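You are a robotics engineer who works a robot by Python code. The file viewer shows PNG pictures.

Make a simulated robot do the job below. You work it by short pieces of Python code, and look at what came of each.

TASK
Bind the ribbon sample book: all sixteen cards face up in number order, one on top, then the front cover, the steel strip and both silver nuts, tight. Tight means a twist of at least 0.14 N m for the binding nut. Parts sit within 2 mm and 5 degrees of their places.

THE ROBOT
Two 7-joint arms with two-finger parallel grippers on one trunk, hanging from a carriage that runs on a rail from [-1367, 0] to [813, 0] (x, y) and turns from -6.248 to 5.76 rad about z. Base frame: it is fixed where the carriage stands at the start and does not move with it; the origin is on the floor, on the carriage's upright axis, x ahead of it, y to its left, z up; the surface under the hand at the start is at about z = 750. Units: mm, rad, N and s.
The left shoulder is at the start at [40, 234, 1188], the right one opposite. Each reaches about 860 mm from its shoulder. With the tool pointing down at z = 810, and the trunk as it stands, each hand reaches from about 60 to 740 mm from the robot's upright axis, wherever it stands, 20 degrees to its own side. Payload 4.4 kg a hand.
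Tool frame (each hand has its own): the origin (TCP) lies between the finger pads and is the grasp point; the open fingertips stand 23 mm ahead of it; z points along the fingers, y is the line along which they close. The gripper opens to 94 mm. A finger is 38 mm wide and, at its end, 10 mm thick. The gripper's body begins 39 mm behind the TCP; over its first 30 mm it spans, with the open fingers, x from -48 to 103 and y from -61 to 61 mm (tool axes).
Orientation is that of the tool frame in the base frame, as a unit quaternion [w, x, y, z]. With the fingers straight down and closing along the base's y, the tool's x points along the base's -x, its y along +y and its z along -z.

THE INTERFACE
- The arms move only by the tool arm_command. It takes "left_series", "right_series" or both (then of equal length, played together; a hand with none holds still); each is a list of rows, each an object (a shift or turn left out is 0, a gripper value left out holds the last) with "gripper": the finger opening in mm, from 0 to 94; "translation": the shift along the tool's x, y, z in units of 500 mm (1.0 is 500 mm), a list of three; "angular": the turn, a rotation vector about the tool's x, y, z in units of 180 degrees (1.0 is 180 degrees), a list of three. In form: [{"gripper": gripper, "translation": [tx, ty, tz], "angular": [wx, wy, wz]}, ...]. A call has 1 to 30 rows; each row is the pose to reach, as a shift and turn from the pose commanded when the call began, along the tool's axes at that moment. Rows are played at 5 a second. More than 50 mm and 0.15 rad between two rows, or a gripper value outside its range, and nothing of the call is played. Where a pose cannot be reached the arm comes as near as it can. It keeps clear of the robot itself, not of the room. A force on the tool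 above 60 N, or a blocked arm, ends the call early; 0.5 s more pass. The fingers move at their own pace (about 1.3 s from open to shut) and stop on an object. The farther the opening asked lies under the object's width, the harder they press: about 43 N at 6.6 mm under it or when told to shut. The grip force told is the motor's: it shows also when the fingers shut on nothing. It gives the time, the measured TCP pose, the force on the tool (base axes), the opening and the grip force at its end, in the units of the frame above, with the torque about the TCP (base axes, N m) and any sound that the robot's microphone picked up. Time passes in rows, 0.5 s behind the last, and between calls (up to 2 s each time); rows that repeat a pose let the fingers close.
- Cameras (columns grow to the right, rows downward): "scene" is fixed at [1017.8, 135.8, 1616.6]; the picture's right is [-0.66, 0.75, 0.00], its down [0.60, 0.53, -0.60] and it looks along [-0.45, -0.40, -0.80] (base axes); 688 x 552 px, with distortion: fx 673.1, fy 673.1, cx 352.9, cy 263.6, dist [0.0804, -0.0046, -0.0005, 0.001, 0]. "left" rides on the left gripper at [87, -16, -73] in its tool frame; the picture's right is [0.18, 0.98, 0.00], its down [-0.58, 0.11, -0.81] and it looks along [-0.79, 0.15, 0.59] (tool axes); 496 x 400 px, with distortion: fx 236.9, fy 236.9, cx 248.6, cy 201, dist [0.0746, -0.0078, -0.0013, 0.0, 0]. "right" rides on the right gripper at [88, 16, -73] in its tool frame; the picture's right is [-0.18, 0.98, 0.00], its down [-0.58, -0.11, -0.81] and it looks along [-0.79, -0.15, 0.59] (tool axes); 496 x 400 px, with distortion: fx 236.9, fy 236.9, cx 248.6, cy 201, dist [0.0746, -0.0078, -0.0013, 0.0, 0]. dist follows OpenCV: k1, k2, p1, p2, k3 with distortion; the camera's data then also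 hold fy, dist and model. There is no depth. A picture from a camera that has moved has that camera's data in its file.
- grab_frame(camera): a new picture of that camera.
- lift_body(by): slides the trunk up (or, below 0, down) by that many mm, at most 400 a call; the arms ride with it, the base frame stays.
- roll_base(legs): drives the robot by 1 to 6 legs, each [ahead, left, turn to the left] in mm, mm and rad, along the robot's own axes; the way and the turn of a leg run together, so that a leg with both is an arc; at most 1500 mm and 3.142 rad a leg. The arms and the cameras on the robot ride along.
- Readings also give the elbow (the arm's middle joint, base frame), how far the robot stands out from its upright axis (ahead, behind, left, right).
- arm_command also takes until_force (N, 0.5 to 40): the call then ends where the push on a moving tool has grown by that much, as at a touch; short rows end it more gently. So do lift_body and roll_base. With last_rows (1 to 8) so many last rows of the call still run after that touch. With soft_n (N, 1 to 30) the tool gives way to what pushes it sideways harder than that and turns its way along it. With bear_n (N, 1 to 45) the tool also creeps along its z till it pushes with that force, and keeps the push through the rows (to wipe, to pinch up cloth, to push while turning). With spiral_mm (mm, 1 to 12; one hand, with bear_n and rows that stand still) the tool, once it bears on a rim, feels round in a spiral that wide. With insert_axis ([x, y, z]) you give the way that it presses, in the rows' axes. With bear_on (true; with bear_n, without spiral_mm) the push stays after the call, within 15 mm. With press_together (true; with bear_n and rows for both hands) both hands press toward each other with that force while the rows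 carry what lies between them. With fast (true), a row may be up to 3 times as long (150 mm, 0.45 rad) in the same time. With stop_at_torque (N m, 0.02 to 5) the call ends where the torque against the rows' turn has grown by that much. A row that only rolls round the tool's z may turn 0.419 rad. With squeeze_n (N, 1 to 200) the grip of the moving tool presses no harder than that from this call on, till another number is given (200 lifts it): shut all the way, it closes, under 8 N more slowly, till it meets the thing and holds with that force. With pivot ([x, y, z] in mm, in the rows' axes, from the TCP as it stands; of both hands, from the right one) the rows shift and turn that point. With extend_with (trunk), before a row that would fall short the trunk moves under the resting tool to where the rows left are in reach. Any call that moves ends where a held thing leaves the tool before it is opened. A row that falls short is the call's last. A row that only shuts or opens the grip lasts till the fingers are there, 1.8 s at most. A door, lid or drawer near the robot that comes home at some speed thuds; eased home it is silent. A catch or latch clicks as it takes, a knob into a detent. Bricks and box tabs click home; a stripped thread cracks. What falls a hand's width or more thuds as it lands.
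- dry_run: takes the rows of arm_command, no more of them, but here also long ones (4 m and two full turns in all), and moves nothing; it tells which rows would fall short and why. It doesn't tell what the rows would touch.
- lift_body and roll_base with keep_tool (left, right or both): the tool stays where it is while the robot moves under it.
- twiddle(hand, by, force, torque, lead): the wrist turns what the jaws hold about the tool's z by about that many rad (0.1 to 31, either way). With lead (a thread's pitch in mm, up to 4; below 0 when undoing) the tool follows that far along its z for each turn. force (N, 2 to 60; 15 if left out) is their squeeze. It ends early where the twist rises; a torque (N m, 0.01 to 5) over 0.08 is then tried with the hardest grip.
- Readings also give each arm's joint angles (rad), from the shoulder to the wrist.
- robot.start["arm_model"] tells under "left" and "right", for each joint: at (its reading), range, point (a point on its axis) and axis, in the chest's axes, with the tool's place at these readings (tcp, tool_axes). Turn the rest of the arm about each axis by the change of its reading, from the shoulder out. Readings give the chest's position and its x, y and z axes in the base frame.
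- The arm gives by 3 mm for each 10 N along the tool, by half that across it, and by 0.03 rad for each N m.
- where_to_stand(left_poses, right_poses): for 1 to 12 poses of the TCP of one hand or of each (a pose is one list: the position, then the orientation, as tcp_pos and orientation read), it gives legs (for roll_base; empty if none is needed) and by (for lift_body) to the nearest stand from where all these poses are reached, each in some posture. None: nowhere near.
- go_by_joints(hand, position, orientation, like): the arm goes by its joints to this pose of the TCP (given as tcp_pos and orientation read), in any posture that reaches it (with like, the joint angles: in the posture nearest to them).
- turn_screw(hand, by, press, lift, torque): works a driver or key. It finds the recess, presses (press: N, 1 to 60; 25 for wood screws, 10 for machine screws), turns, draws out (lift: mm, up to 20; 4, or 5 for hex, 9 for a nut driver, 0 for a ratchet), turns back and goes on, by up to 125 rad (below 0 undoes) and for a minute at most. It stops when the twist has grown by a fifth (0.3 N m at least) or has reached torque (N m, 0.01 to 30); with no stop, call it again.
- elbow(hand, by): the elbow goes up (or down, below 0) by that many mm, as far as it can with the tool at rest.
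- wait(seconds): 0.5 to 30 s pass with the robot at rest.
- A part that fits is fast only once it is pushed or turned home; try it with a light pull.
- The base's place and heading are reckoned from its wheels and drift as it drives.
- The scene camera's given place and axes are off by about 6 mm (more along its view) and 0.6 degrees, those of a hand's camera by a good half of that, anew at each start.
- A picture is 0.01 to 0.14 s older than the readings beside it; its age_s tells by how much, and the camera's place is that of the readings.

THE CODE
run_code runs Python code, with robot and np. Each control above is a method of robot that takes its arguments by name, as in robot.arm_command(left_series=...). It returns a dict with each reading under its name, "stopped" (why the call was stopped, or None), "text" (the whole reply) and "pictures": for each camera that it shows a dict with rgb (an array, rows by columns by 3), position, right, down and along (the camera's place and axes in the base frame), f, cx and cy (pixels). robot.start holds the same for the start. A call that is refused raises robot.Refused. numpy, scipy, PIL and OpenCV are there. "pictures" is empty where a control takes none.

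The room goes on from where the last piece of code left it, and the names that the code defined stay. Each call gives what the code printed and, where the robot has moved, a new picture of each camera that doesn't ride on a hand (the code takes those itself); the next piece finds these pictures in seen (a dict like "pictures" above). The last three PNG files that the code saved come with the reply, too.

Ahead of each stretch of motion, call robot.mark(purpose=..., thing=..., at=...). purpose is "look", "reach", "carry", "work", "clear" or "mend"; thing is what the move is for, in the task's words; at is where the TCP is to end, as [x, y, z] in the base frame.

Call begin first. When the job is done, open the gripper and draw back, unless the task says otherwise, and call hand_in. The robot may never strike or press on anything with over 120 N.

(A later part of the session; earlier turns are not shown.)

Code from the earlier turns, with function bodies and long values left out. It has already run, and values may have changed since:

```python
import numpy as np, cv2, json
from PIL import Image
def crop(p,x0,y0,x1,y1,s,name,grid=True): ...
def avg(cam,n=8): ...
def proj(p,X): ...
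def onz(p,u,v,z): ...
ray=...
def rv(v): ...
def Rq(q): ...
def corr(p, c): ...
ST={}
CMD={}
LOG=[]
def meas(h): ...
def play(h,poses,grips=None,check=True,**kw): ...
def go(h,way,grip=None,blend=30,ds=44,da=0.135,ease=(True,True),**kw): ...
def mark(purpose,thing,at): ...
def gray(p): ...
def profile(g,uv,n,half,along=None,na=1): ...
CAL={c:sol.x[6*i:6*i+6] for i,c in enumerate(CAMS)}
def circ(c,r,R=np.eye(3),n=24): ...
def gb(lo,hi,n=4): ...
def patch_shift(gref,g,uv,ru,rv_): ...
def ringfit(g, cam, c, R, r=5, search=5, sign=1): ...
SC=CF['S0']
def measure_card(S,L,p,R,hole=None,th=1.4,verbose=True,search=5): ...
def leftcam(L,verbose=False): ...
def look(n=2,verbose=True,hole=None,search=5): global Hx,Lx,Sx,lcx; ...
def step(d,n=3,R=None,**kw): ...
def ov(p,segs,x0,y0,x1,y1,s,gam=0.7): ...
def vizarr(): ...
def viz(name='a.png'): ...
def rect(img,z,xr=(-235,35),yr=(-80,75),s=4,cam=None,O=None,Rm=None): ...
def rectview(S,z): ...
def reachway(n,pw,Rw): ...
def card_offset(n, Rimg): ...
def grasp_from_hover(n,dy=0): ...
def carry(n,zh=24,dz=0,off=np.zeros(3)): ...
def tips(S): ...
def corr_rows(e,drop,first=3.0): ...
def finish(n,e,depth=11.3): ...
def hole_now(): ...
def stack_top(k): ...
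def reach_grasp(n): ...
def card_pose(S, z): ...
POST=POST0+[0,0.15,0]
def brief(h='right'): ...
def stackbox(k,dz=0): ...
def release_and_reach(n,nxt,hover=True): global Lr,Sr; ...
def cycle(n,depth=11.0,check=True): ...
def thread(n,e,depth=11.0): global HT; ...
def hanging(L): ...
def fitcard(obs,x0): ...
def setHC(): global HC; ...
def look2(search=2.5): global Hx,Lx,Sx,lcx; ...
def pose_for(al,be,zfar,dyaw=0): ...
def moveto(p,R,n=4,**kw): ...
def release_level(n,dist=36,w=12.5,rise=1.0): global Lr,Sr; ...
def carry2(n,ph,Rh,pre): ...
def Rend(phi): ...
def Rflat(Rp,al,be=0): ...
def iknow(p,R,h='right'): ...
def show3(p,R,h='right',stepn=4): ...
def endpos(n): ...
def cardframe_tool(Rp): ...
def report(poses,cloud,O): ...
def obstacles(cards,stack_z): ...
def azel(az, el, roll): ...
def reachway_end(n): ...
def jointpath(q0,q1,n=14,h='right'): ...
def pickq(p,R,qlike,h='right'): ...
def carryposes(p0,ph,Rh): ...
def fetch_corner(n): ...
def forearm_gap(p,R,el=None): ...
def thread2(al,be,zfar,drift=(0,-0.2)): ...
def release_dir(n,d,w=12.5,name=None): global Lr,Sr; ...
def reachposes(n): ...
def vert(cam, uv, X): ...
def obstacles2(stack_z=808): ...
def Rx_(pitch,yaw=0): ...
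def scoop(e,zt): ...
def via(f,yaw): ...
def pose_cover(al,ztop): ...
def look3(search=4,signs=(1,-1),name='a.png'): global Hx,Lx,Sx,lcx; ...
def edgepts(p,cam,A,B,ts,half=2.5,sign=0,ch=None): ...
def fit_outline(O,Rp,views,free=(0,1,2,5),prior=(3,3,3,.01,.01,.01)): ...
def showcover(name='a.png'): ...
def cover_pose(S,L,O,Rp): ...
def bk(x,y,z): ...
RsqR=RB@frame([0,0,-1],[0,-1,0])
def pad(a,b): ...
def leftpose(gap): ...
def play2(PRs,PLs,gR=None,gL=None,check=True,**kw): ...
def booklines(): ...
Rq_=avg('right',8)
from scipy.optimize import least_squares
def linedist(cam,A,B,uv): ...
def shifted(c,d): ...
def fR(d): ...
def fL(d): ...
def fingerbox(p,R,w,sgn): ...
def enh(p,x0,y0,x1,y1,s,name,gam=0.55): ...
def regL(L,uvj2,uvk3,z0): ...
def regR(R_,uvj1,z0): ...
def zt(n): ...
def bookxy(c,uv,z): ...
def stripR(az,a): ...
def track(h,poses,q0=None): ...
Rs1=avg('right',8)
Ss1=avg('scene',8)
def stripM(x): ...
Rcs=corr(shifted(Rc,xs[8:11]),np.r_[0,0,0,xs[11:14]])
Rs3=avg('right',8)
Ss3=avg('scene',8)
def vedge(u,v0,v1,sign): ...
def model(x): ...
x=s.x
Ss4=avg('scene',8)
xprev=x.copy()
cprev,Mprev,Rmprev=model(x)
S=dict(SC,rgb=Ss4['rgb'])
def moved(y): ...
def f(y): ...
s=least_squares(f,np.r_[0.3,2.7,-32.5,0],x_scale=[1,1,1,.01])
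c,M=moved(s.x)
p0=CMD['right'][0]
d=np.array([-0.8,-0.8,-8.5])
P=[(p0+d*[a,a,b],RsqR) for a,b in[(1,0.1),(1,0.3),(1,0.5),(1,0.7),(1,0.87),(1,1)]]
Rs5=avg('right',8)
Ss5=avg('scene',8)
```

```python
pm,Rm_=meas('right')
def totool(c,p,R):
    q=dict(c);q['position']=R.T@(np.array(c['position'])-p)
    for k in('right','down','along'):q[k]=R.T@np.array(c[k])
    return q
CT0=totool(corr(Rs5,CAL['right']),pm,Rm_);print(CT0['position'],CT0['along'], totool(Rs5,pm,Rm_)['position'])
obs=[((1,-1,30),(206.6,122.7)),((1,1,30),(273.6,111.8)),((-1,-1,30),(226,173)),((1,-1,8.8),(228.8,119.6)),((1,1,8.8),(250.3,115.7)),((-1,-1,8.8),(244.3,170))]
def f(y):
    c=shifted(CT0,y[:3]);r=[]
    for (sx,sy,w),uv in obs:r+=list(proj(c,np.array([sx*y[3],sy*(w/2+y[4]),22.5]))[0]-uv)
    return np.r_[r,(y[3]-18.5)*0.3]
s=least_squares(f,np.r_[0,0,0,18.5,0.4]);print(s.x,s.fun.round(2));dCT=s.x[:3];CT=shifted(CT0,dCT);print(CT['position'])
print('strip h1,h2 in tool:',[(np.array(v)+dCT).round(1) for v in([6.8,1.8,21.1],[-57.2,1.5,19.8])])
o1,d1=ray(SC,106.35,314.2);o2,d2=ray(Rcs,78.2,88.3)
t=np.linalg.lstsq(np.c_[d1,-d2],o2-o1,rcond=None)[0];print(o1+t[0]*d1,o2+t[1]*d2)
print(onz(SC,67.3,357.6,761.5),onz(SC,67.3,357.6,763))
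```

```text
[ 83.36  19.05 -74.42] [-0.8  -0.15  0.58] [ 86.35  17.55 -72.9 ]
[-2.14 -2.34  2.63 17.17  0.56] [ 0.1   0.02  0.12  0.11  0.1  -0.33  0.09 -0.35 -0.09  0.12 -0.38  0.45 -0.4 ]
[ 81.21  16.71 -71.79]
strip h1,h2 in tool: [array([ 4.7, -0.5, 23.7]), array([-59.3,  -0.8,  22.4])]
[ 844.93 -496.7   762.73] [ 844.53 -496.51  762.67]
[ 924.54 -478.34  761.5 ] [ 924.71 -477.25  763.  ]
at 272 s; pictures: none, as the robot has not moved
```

```python
nom=dict(Rs5);nom['position']=np.array([88,16,-73.]);
A_=totool(Rs5,pm,Rm_);print(A_['right'],A_['down'],A_['along'])
A3=totool(Rs3,np.array(LOG[-3]['right_tcp_pos']),Rq(LOG[-3]['right_orientation']));print(A3['position'],A3['right'],A3['down'],A3['along'])
np.set_printoptions(precision=3,suppress=True)
print(A_['right'],A_['down'],A_['along']);print(A3['right'],A3['down'],A3['along'])
p0_=robot.start['pictures']['right'];A0=totool(p0_,np.array(robot.start['right_tcp_pos']),Rq(robot.start['right_orientation']));print(A0['position'],A0['right'],A0['down'],A0['along'])
CT0=corr(dict(A0,rgb=Rs5['rgb']),CAL['right']);print(CT0['position'])
Bc=np.c_[cprev['right'],cprev['down'],cprev['along']];Bt=np.c_[CT0['right'],CT0['down'],CT0['along']]
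for k in Mprev:print(k,CT0['position']+Bt@(Bc.T@(Mprev[k]-cprev['position'])))
def f(y):
    c=shifted(CT0,y[:3]);r=[]
    for (sx,sy,w),uv in obs:r+=list(proj(c,np.array([sx*y[3],sy*(w/2+y[4]),22.5]))[0]-uv)
    return np.r_[r,(y[3]-18.5)*0.3]
s=least_squares(f,np.r_[0,0,0,18.5,0.4]);print(s.x,s.fun.round(2))
```

```text
[-0.19  0.98  0.  ] [-0.58 -0.11 -0.81] [-0.79 -0.15  0.59]
[ 86.95  17.25 -70.86] [-0.18  0.98 -0.  ] [-0.58 -0.11 -0.81] [-0.8  -0.15  0.59]
[-0.186  0.983  0.001] [-0.581 -0.109 -0.807] [-0.792 -0.15   0.591]
[-0.185  0.983 -0.002] [-0.578 -0.11  -0.809] [-0.795 -0.149  0.588]
[ 88.067  16.522 -73.067] [-0.186  0.983  0.003] [-0.581 -0.107 -0.807] [-0.792 -0.152  0.591]
[ 85.069  18.022 -74.576]
A [ 28.447 -10.161  19.255]
B [28.315 11.725 20.022]
C [-75.375  11.148  18.652]
D [-75.243 -10.738  17.886]
h1 [ 8.533  0.672 19.376]
h2 [-55.461   0.315  18.531]
[-3.888 -1.074  2.858 17.175  0.556] [ 0.09 -0.03  0.14  0.15  0.11 -0.35  0.08 -0.36 -0.09  0.13 -0.38  0.46 -0.4 ]
at 272 s; pictures: none, as the robot has not moved
```

```python
CT=shifted(CT0,np.array([0,-0.6,0]))
N1=np.array([924.7,-477.4,762.8]);N2=np.array([844.8,-496.6,762.8])
# commanded pose after the force stop: keep the tracked orientation exact
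pc=np.array([P[-1][0][0],P[-1][0][1],832.3]);CMD['right']=(pc,RsqR)
mark('clear','steel strip',pc+[0,0,25])
r=play('right',[(pc+[0,0,0.7],RsqR)]*2,[0,36],check=False);brief()
hn=np.array([N1[0],N1[1]+1.5,798.])
mark('reach','silver nut',hn)
r=go('right',[(pc+[0,0,30],RsqR),(pc+[0,-110,28],RsqR),(hn+[0,35,22],RsqR),(hn,RsqR)],blend=16,ds=42);brief()
Rn1=avg('right',8);Sn1=avg('scene',10)
enh(Rn1,100,20,400,240,4,'r.png',0.7);enh(Sn1,150,430,260,545,10,'s.png',0.8)
Image.fromarray(rectview(dict(SC,rgb=Sn1['rgb']),809.7)).save('s1.png')
```

```text
t=273.1 stop=None p=[ 923.  -198.7  832.5] err=[-0.633 -0.831 -0.5  ] w=35.9 gf=0.1 F=[0.3, 0.8, -0.3] T=[0.01, 0.04, -0.01] el=[717.0, -407.7, 1142.1] 
t=275.7 stop=None p=[ 924.2 -477.1  798. ] err=[-0.5 -1.2  0. ] w=35.9 gf=0.0 F=[0.8, 0.3, -0.1] T=[0.01, 0.0, -0.04] el=[678.1, -484.5, 1177.7]
at 276 s; pictures: scene, r.png, s.png, s1.png
```

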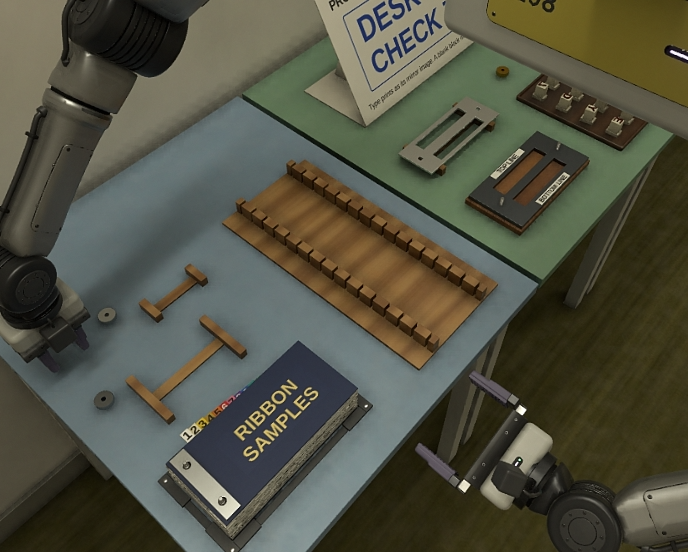

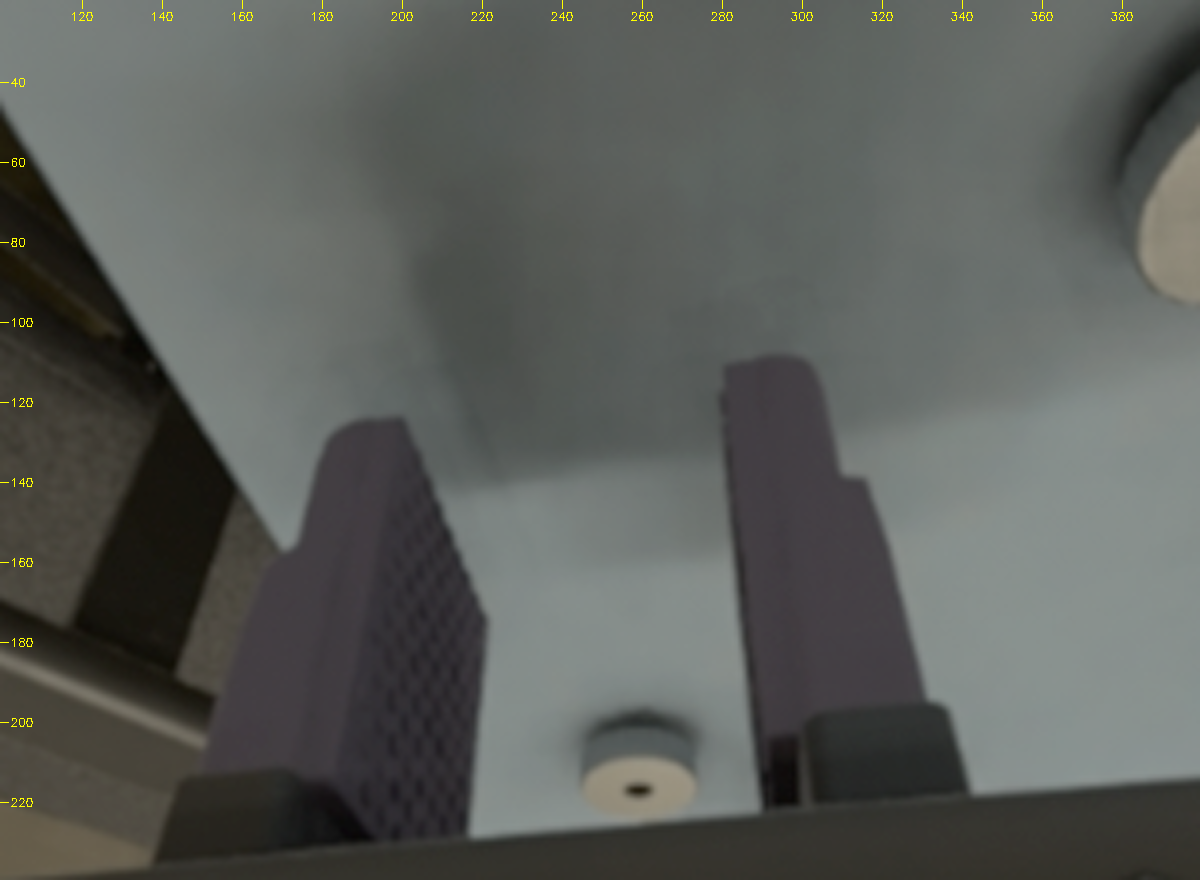

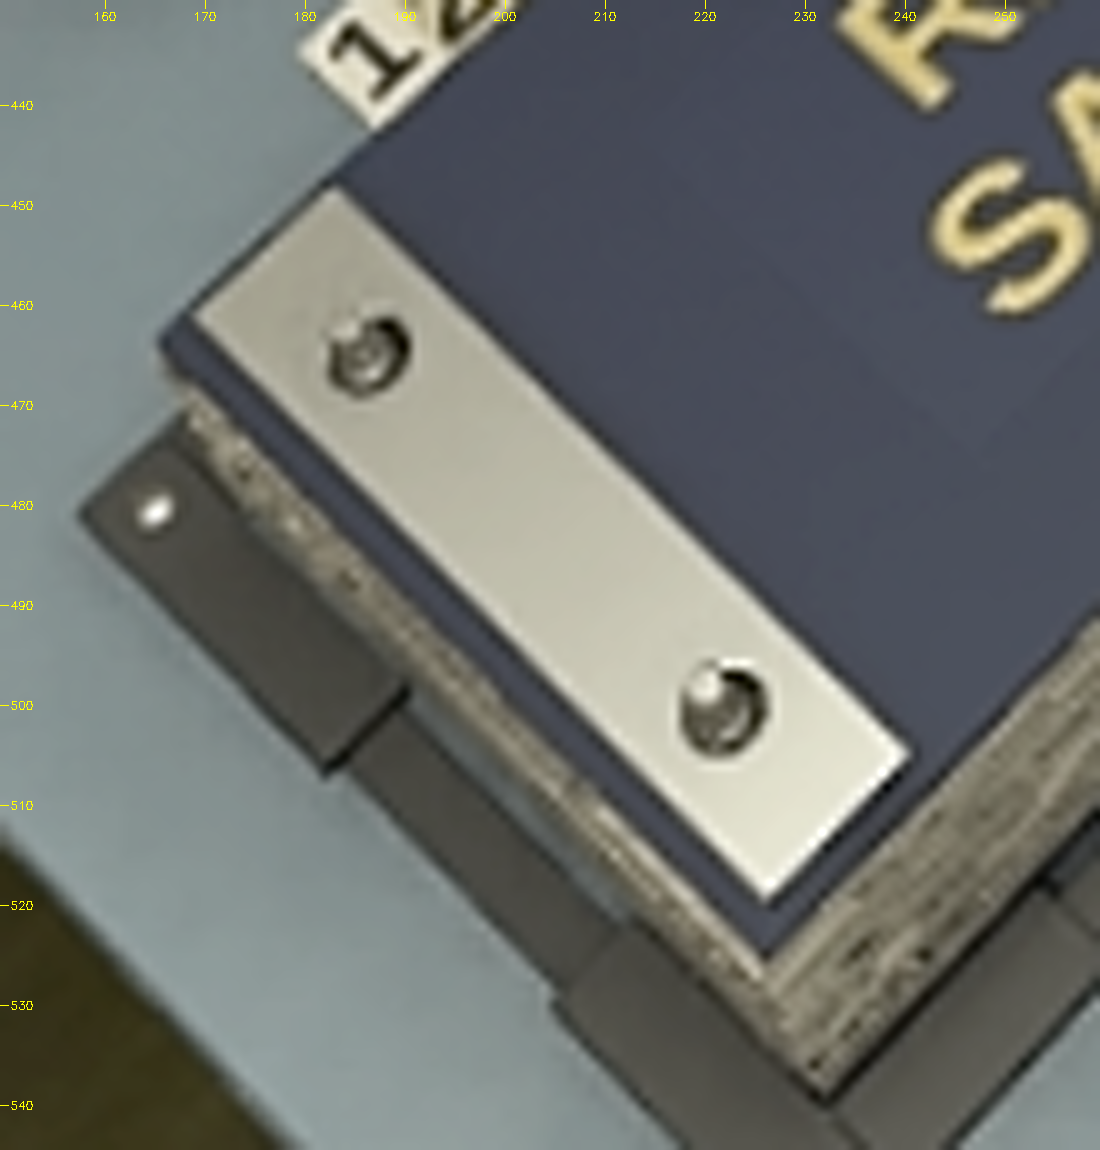

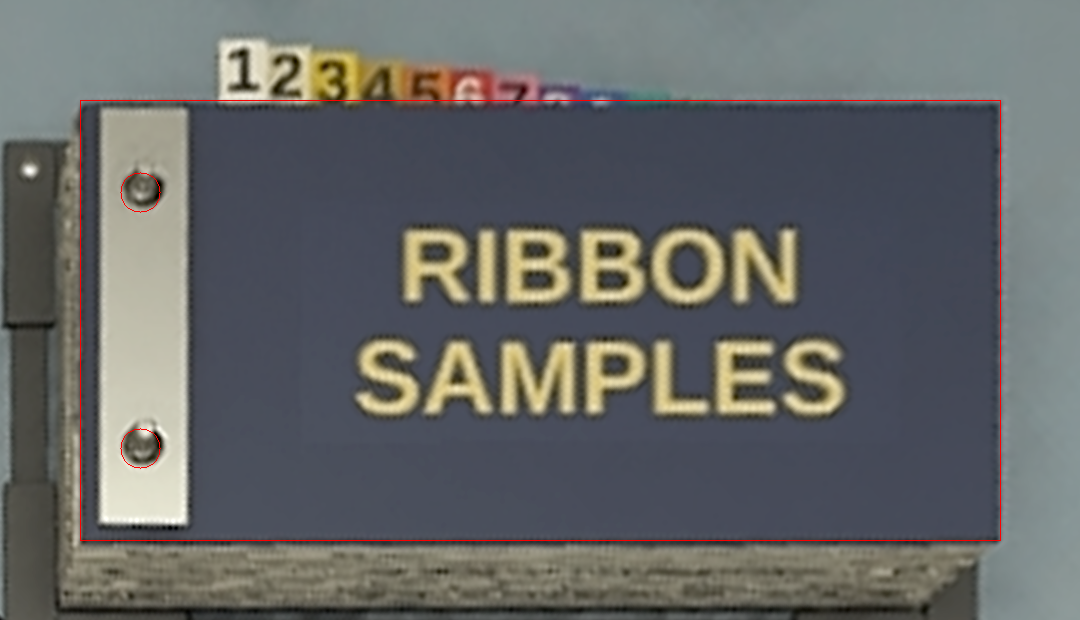

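```python
Rn1b=avg('right',8);Sn1b=avg('scene',8)
crop(Sn1b,75,365,185,430,12,'s.png');enh(Rn1b,225,180,295,235,16,'r.png',0.7);enh(Rn1b,340,0,496,130,7,'r2.png',0.7)
print(np.abs(Rn1b['rgb'].astype(int)-Rn1['rgb'])[190:230,235:285].max(), LOG[-1].keys())
print(r['text'][-400:])
```

```text
3 dict_keys(['stopped', 'clock', 'left_tcp_pos', 'left_orientation', 'left_wrist_force', 'left_wrist_torque', 'left_gripper_width', 'left_gripper_force', 'left_joint angles', 'left_elbow', 'right_tcp_pos', 'right_orientation', 'right_wrist_force', 'right_wrist_torque', 'right_gripper_width', 'right_gripper_force', 'right_joint angles', 'right_elbow', "right joints allow a turn about the tool's z of", 'trunk travel left (down, up)', 'robot x, y, heading', 'stands out', 'chest position', 'chest axes'])
25, 0.805, -1.147, 0.956, 1.194, -0.873, -1.428]
right_elbow: [678.1, -484.5, 1177.7]
right joints allow a turn about the tool's z of: [5.585, -1.571]
trunk travel left (down, up): [-551.0, 219.0]
robot x, y, heading: [484.8, -0.7, 0.009]
stands out: [486.0, 94.0, 450.0, 597.0]
chest position: [483.7, 0.2, 1415.2]
chest axes: [[1.0, 0.0072, -0.0001], [-0.0072, 1.0, 0.0001], [0.0001, -0.0001, 1.0]]
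at 276 s; pictures: s.png, r.png, r2.png
```

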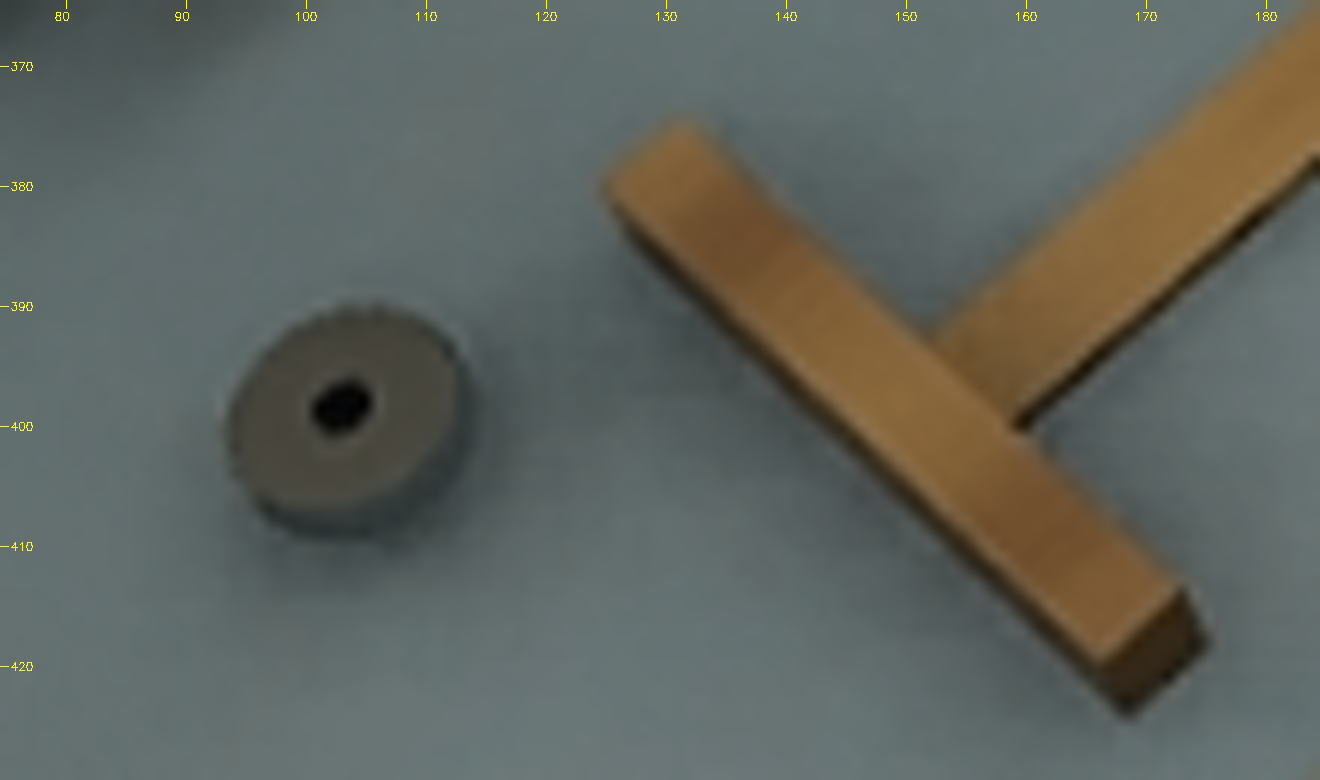

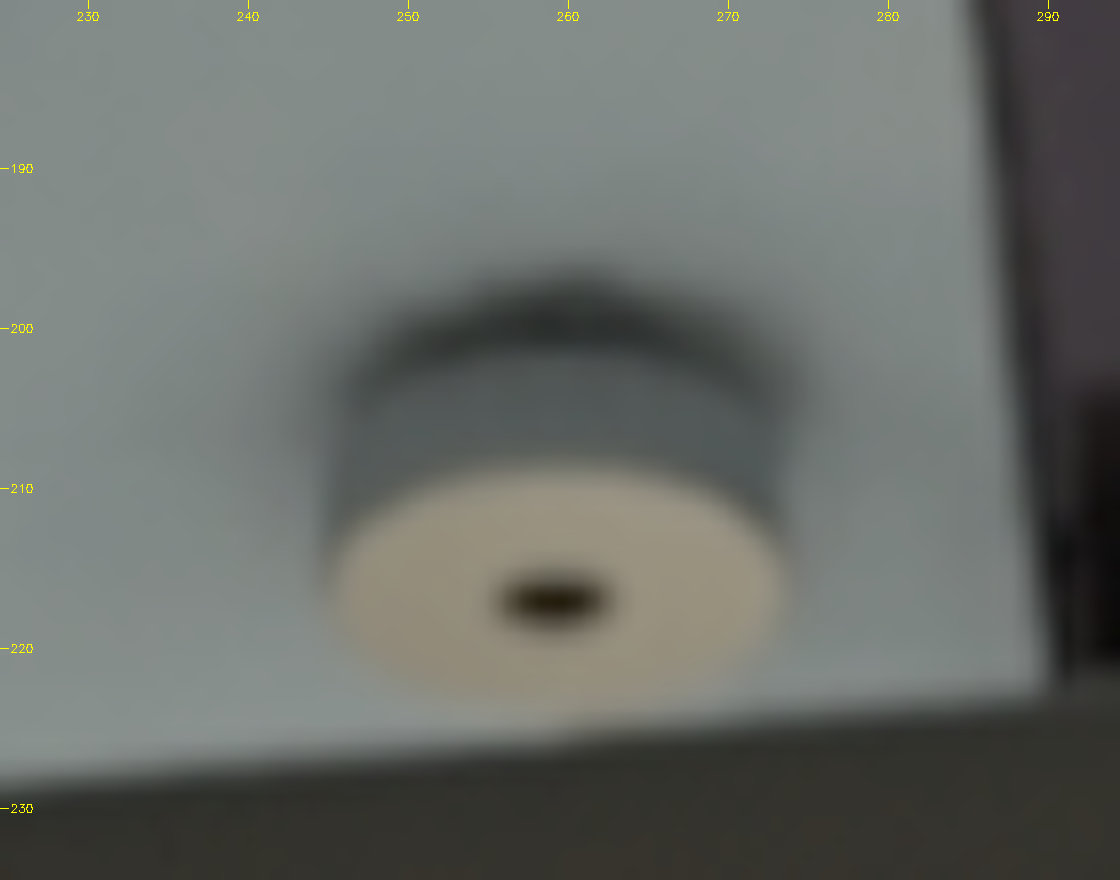

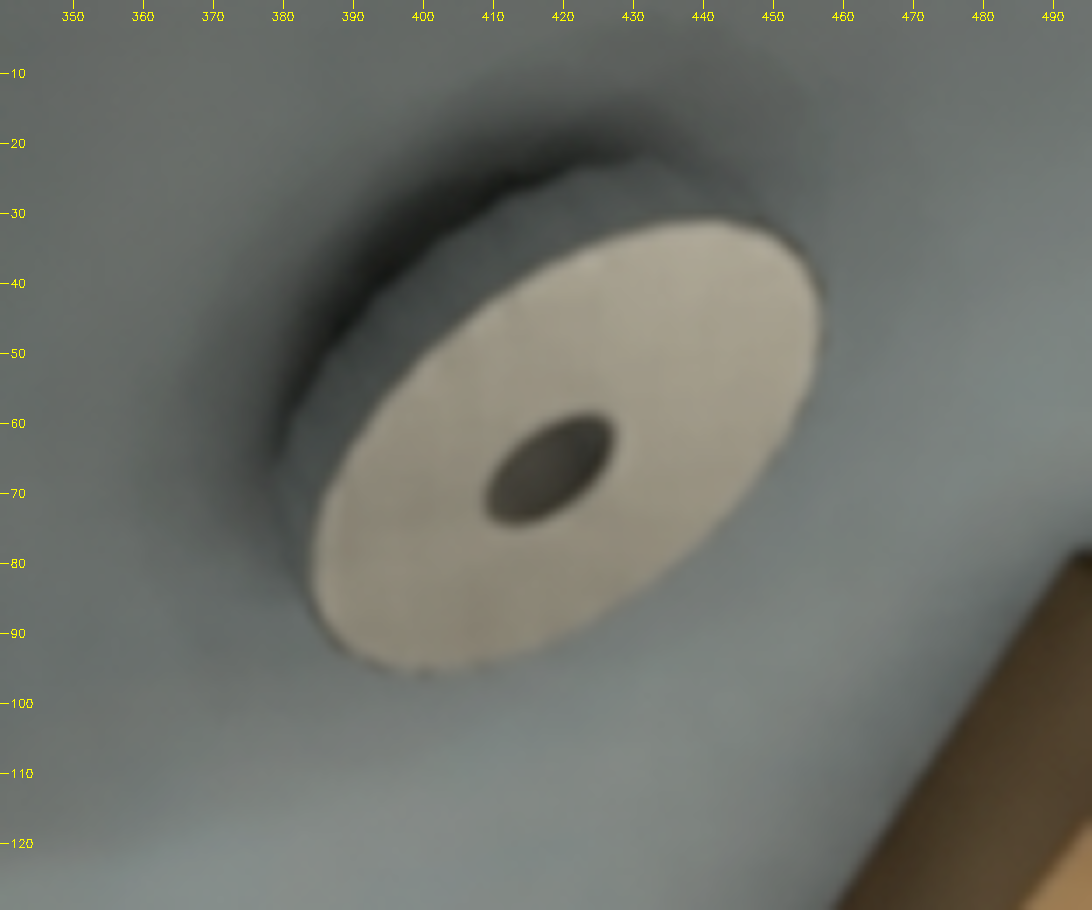

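```python
def camat(p,R,rgb=None):
    q=dict(CT);q['position']=p+R@CT['position']
    for k in('right','down','along'):q[k]=R@np.array(CT[k])
    if rgb is not None:q['rgb']=rgb
    return q
def warm(p):
    f=p['rgb'].astype(float);return (f[...,0]-f[...,2])/(f.sum(2)+30)*300
def circpts(ch,cam,c,r,angs,half=3,sign=-1,R=np.eye(3)):
    out=[]
    for a in angs:
        e=R@[np.cos(a),np.sin(a),0];tt=R@[-np.sin(a),np.cos(a),0];uv=proj(cam,c+r*e)[0];d=proj(cam,c+r*e+0.05*tt)[0]-uv;d/=np.linalg.norm(d);n=np.array([-d[1],d[0]])
        if n@(uv-proj(cam,c)[0])<0:n=-n
        t,pr=profile(ch,uv,n,half,d);gr=np.gradient(pr)*sign;i=gr.argmax()
        if 1<i<len(t)-2:out.append(uv+n*t[i])
    return np.array(out)
def circres(cam,c,r,pts):
    out=[]
    for uv in pts:
        X=onz(cam,*uv,c[2]);e=X-c;rr=np.linalg.norm(e);e/=rr
        a=proj(cam,c+r*e)[0];d=proj(cam,c+r*e+0.05*np.array([-e[1],e[0],0]))[0]-a;d/=np.linalg.norm(d);out.append(np.cross(d,uv-a))
    return np.array(out)
pm,Rm_=meas('right')
def f(y):
    c=camat(pm+y[:3],rv(y[3:6])@RsqR);a=np.r_[y[6:8],y[10]];b=np.r_[y[8:10],y[10]]
    return np.r_[proj(c,a)[0]-(259.1,217.1),proj(c,b)[0]-(418.2,66.6),2*(proj(SC,a)[0]-(103,398.3)),2*(proj(SC,b)[0]-(106.35,314.2)),y[3:6]/0.006*0.4,y[:3]/2*0.4,(y[10]-762.7)*0.5]
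s=least_squares(f,np.r_[0,0,0,0,0,0,930,-390,N2[:2],762.8],x_scale=[1,1,1,.01,.01,.01,1,1,1,1,1]);y=s.x;print(y,s.fun.round(2))
cN=camat(pm+y[:3],rv(y[3:6])@RsqR,Rn1b['rgb']);N1=np.r_[y[6:8],y[10]];N2=np.r_[y[8:10],y[10]]
pts=circpts(warm(Rn1b),cN,N2,12.6,np.linspace(0,2*np.pi,40,endpoint=False))
s2=least_squares(lambda v:circres(cN,np.r_[v[:2],N2[2]],v[2],pts),np.r_[N2[:2],12.6],loss='soft_l1',f_scale=0.3);print('n2 rim',s2.x,np.std(s2.fun))
print('batten',onz(SC,124.5,380,766),onz(SC,131.5,374,766),onz(SC,166,419.7,766))
sg=[circ(N1,12.6),circ(N1,3.1),circ(N1-[0,0,8],13),circ(np.r_[N1[:2],751],7)]
Image.fromarray(ov(cN,sg,225,180,295,235,16,0.7)).save('r.png')
print('true-cmd',pm+y[:3]-CMD['right'][0])
```

```text
[  -1.034   -0.182   -0.179    0.001   -0.       0.002  930.327 -387.534  844.928 -496.643  762.771] [ 0.06  0.03 -0.01 -0.02 -0.04  0.01  0.03  0.01  0.05 -0.02  0.14 -0.21 -0.04 -0.04  0.04]
n2 rim [ 845.129 -496.713   12.826] 0.2096941619616673
batten [ 895.064 -386.091  766.   ] [ 883.112 -386.336  766.   ] [ 895.525 -296.768  766.   ]
true-cmd [-1.534 -1.382 -0.179]
at 276 s; pictures: r.png
```

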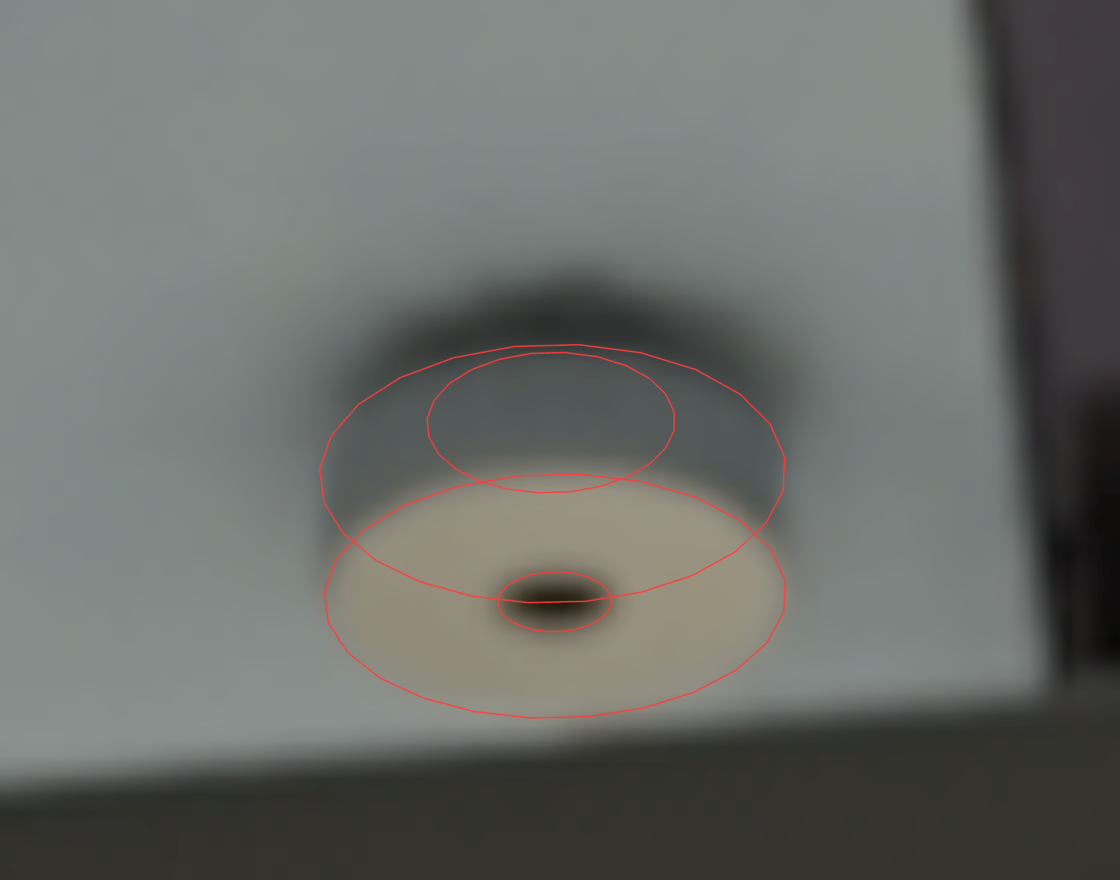

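```python
gc=np.array([N1[0]+1.3,N1[1]+2.0,777.0])
mark('reach','silver nut',np.r_[N1[:2],777])
r=go('right',[(gc+[0,-8,17],RsqR),(gc,RsqR)],blend=14,ds=30);brief()
Rn2=avg('right',8)
def nutfit(img,guess,rad=12.83,angs=None,show=None):
    cam=dict(CT,rgb=img['rgb']);c=np.array(guess,float);ch=warm(img)
    angs=np.radians(np.r_[-60:61:10,120:241:10]) if angs is None else angs
    h,_=ringfit(gray(img),cam,c,np.eye(3),3.15,search=12);c=onz(cam,*h,c[2])
    for it in range(2):
        pts=circpts(ch,cam,c,rad,angs,half=3)
        s=least_squares(lambda v:np.r_[circres(cam,v,rad,pts),0.7*(proj(cam,v)[0]-h)],c,loss='soft_l1',f_scale=0.3);c=s.x
    if show:
        im=ov(cam,[circ(c,rad),circ(c,3.15)],195,95,295,195,11,0.7)
        for p in pts:cv2.circle(im,tuple(np.round((p-[195,95]+0.5)*11).astype(int)),2,(0,255,0),-1)
        Image.fromarray(im).save(show)
    return c,h,np.std(s.fun)
print(nutfit(Rn2,[0,0,14.2],angs=np.radians(np.arange(0,360,10)),show='r.png'))
enh(Rn2,0,0,496,300,2,'r2.png',0.7)
```

```text
t=277.5 stop=None p=[ 929.1 -387.5  776.7] err=[-2.527 -1.966 -0.3  ] w=35.9 gf=0.0 F=[1.0, 0.3, 0.2] T=[-0.03, -0.01, 0.03] el=[693.9, -449.1, 1157.0] 
(array([ 2.277,  0.425, 11.21 ]), array([247.03 , 160.753]), np.float64(0.26490133706508234))
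at 277 s; pictures: scene, r.png, r2.png
```

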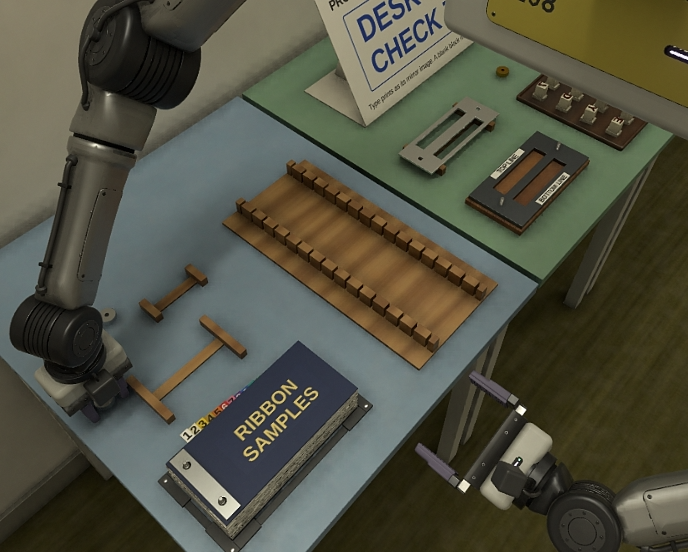

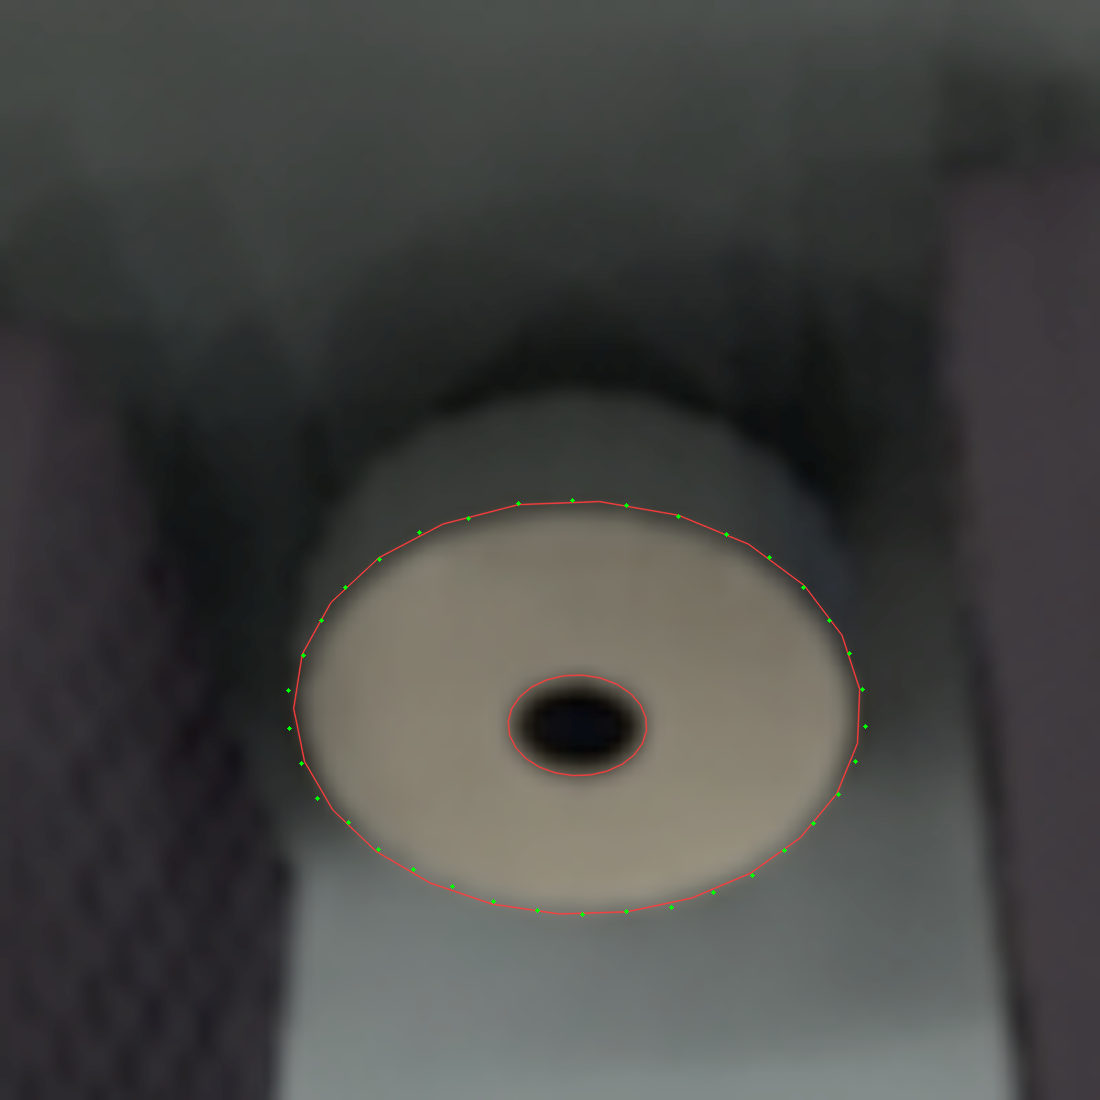

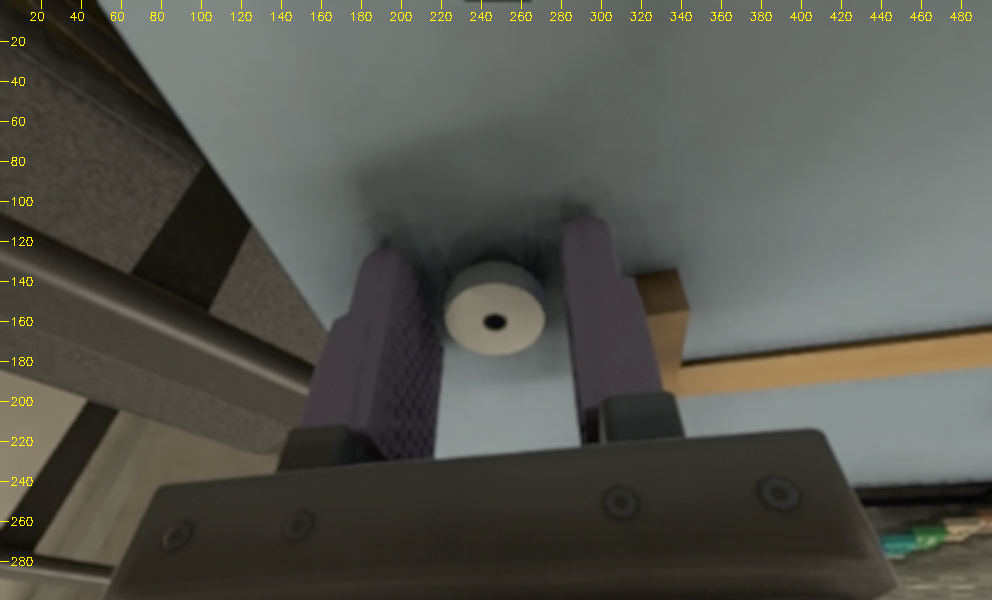

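```python
r=play('right',[CMD['right']],[0],check=False,squeeze_n=20);brief()
assert 22<ST['right_gripper_width']<28
Rn3=avg('right',6)
p0=CMD['right'][0];hv=np.r_[POST[1][:2]+[0,2.5],864]
mark('carry','silver nut',np.r_[POST[1][:2],864])
r=go('right',[(p0+[0,0,30],RsqR),(np.array([927,-300,868.]),RsqR),(hv+[0,-30,6],RsqR),(hv,RsqR)],blend=28,ds=42);brief()
Rn4=avg('right',8);Sn4=avg('scene',6)
enh(Rn4,130,0,370,240,5,'r.png',0.7);enh(Rn3,195,95,295,195,8,'r2.png',0.7)
```

```text
t=279.0 stop=None p=[ 931.1 -387.2  777.1] err=[-0.527 -1.666  0.1  ] w=23.9 gf=20.9 F=[-1.2, -0.2, 0.6] T=[0.0, 0.0, 0.0] el=[692.1, -448.6, 1155.7] 
t=281.4 stop=None p=[ 923.2 -143.3  864.3] err=[-1.276 -1.677  0.3  ] w=23.9 gf=21.2 F=[-0.6, 0.3, 0.2] T=[-0.01, -0.01, 0.0] el=[735.5, -383.8, 1137.7]
at 281 s; pictures: scene, r.png, r2.png
```

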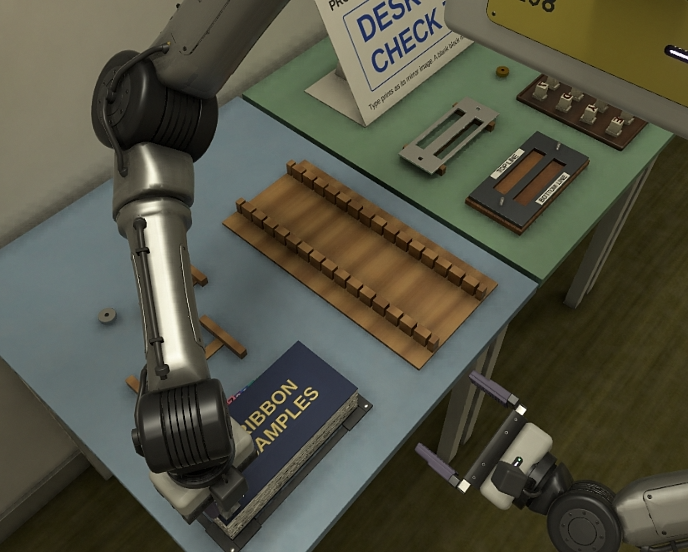

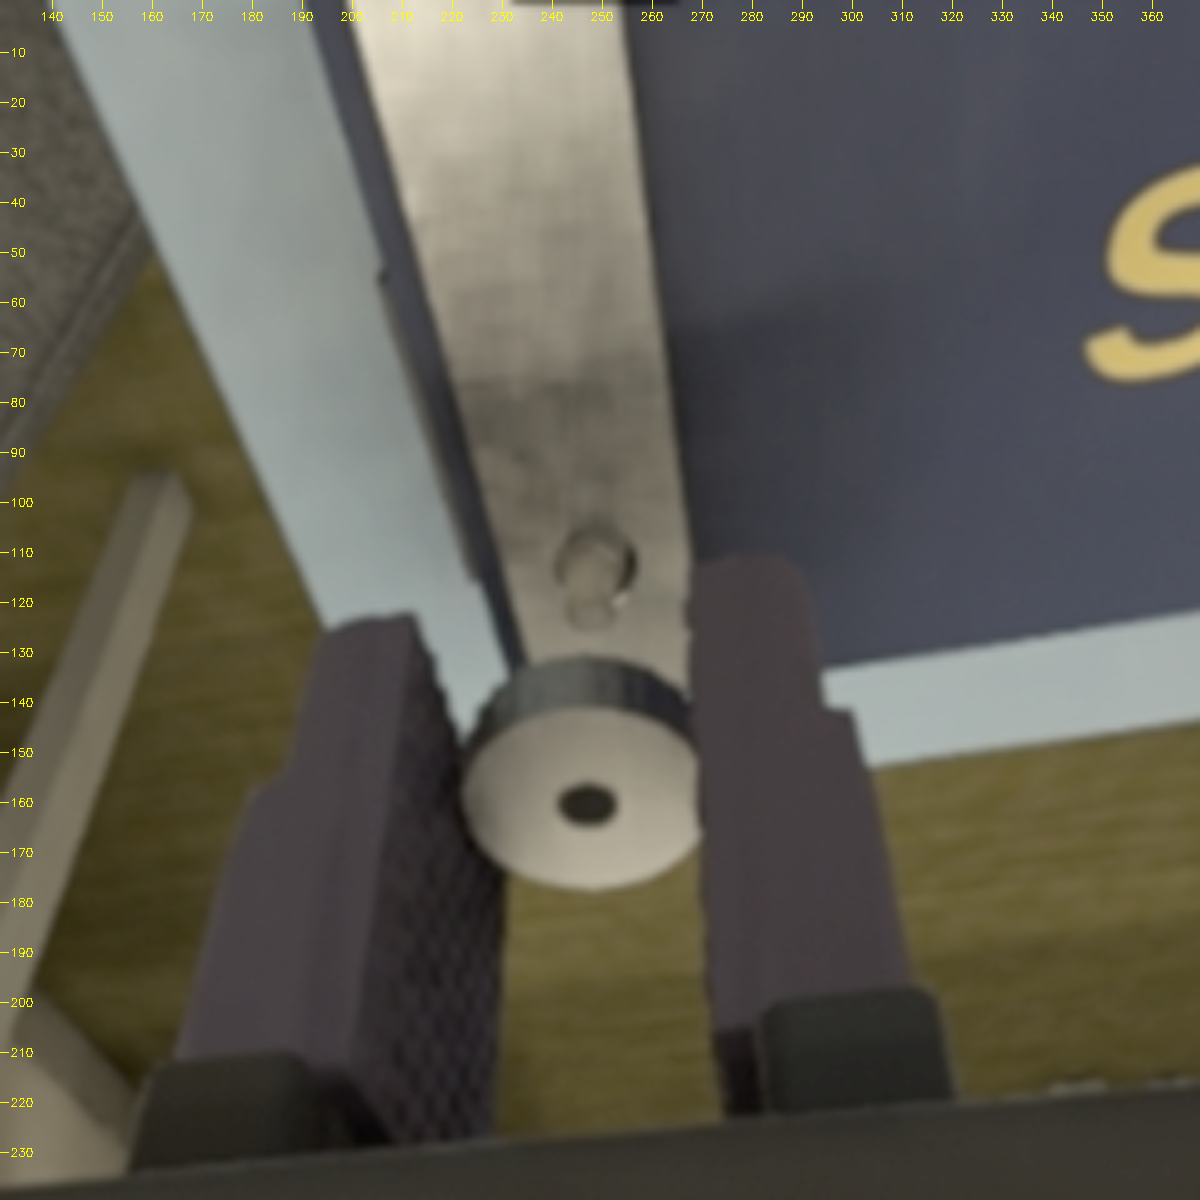

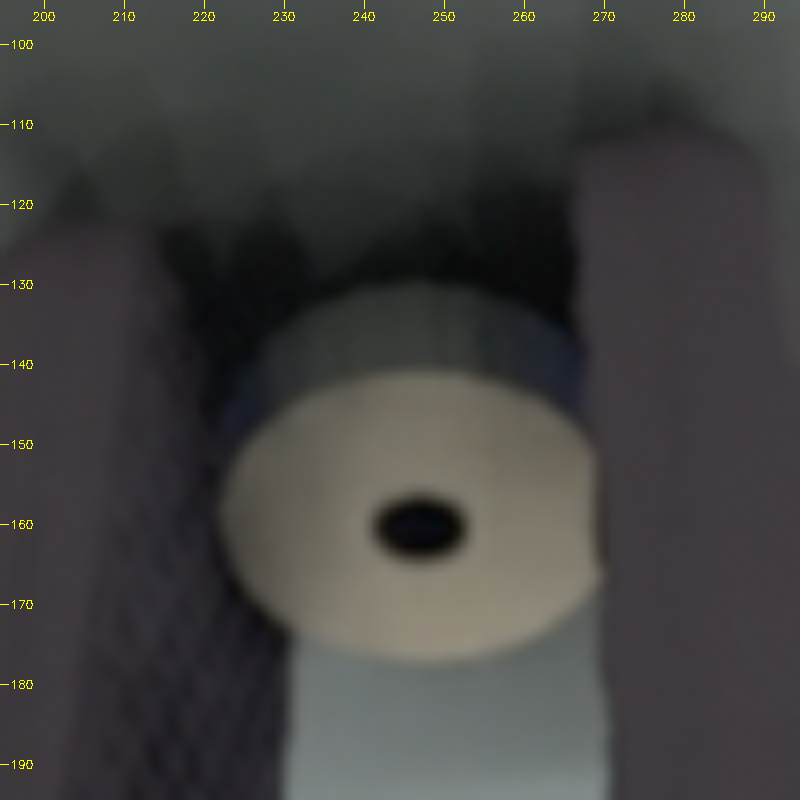

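```python
enh(Rn4,222,95,278,140,20,'a.png',0.7)
enh(Ss3,160,415,225,490,10,'b.png',0.6);enh(Sn4,195,455,260,530,10,'c.png',0.6)
```

```text
at 281 s; pictures: a.png, b.png, c.png
```

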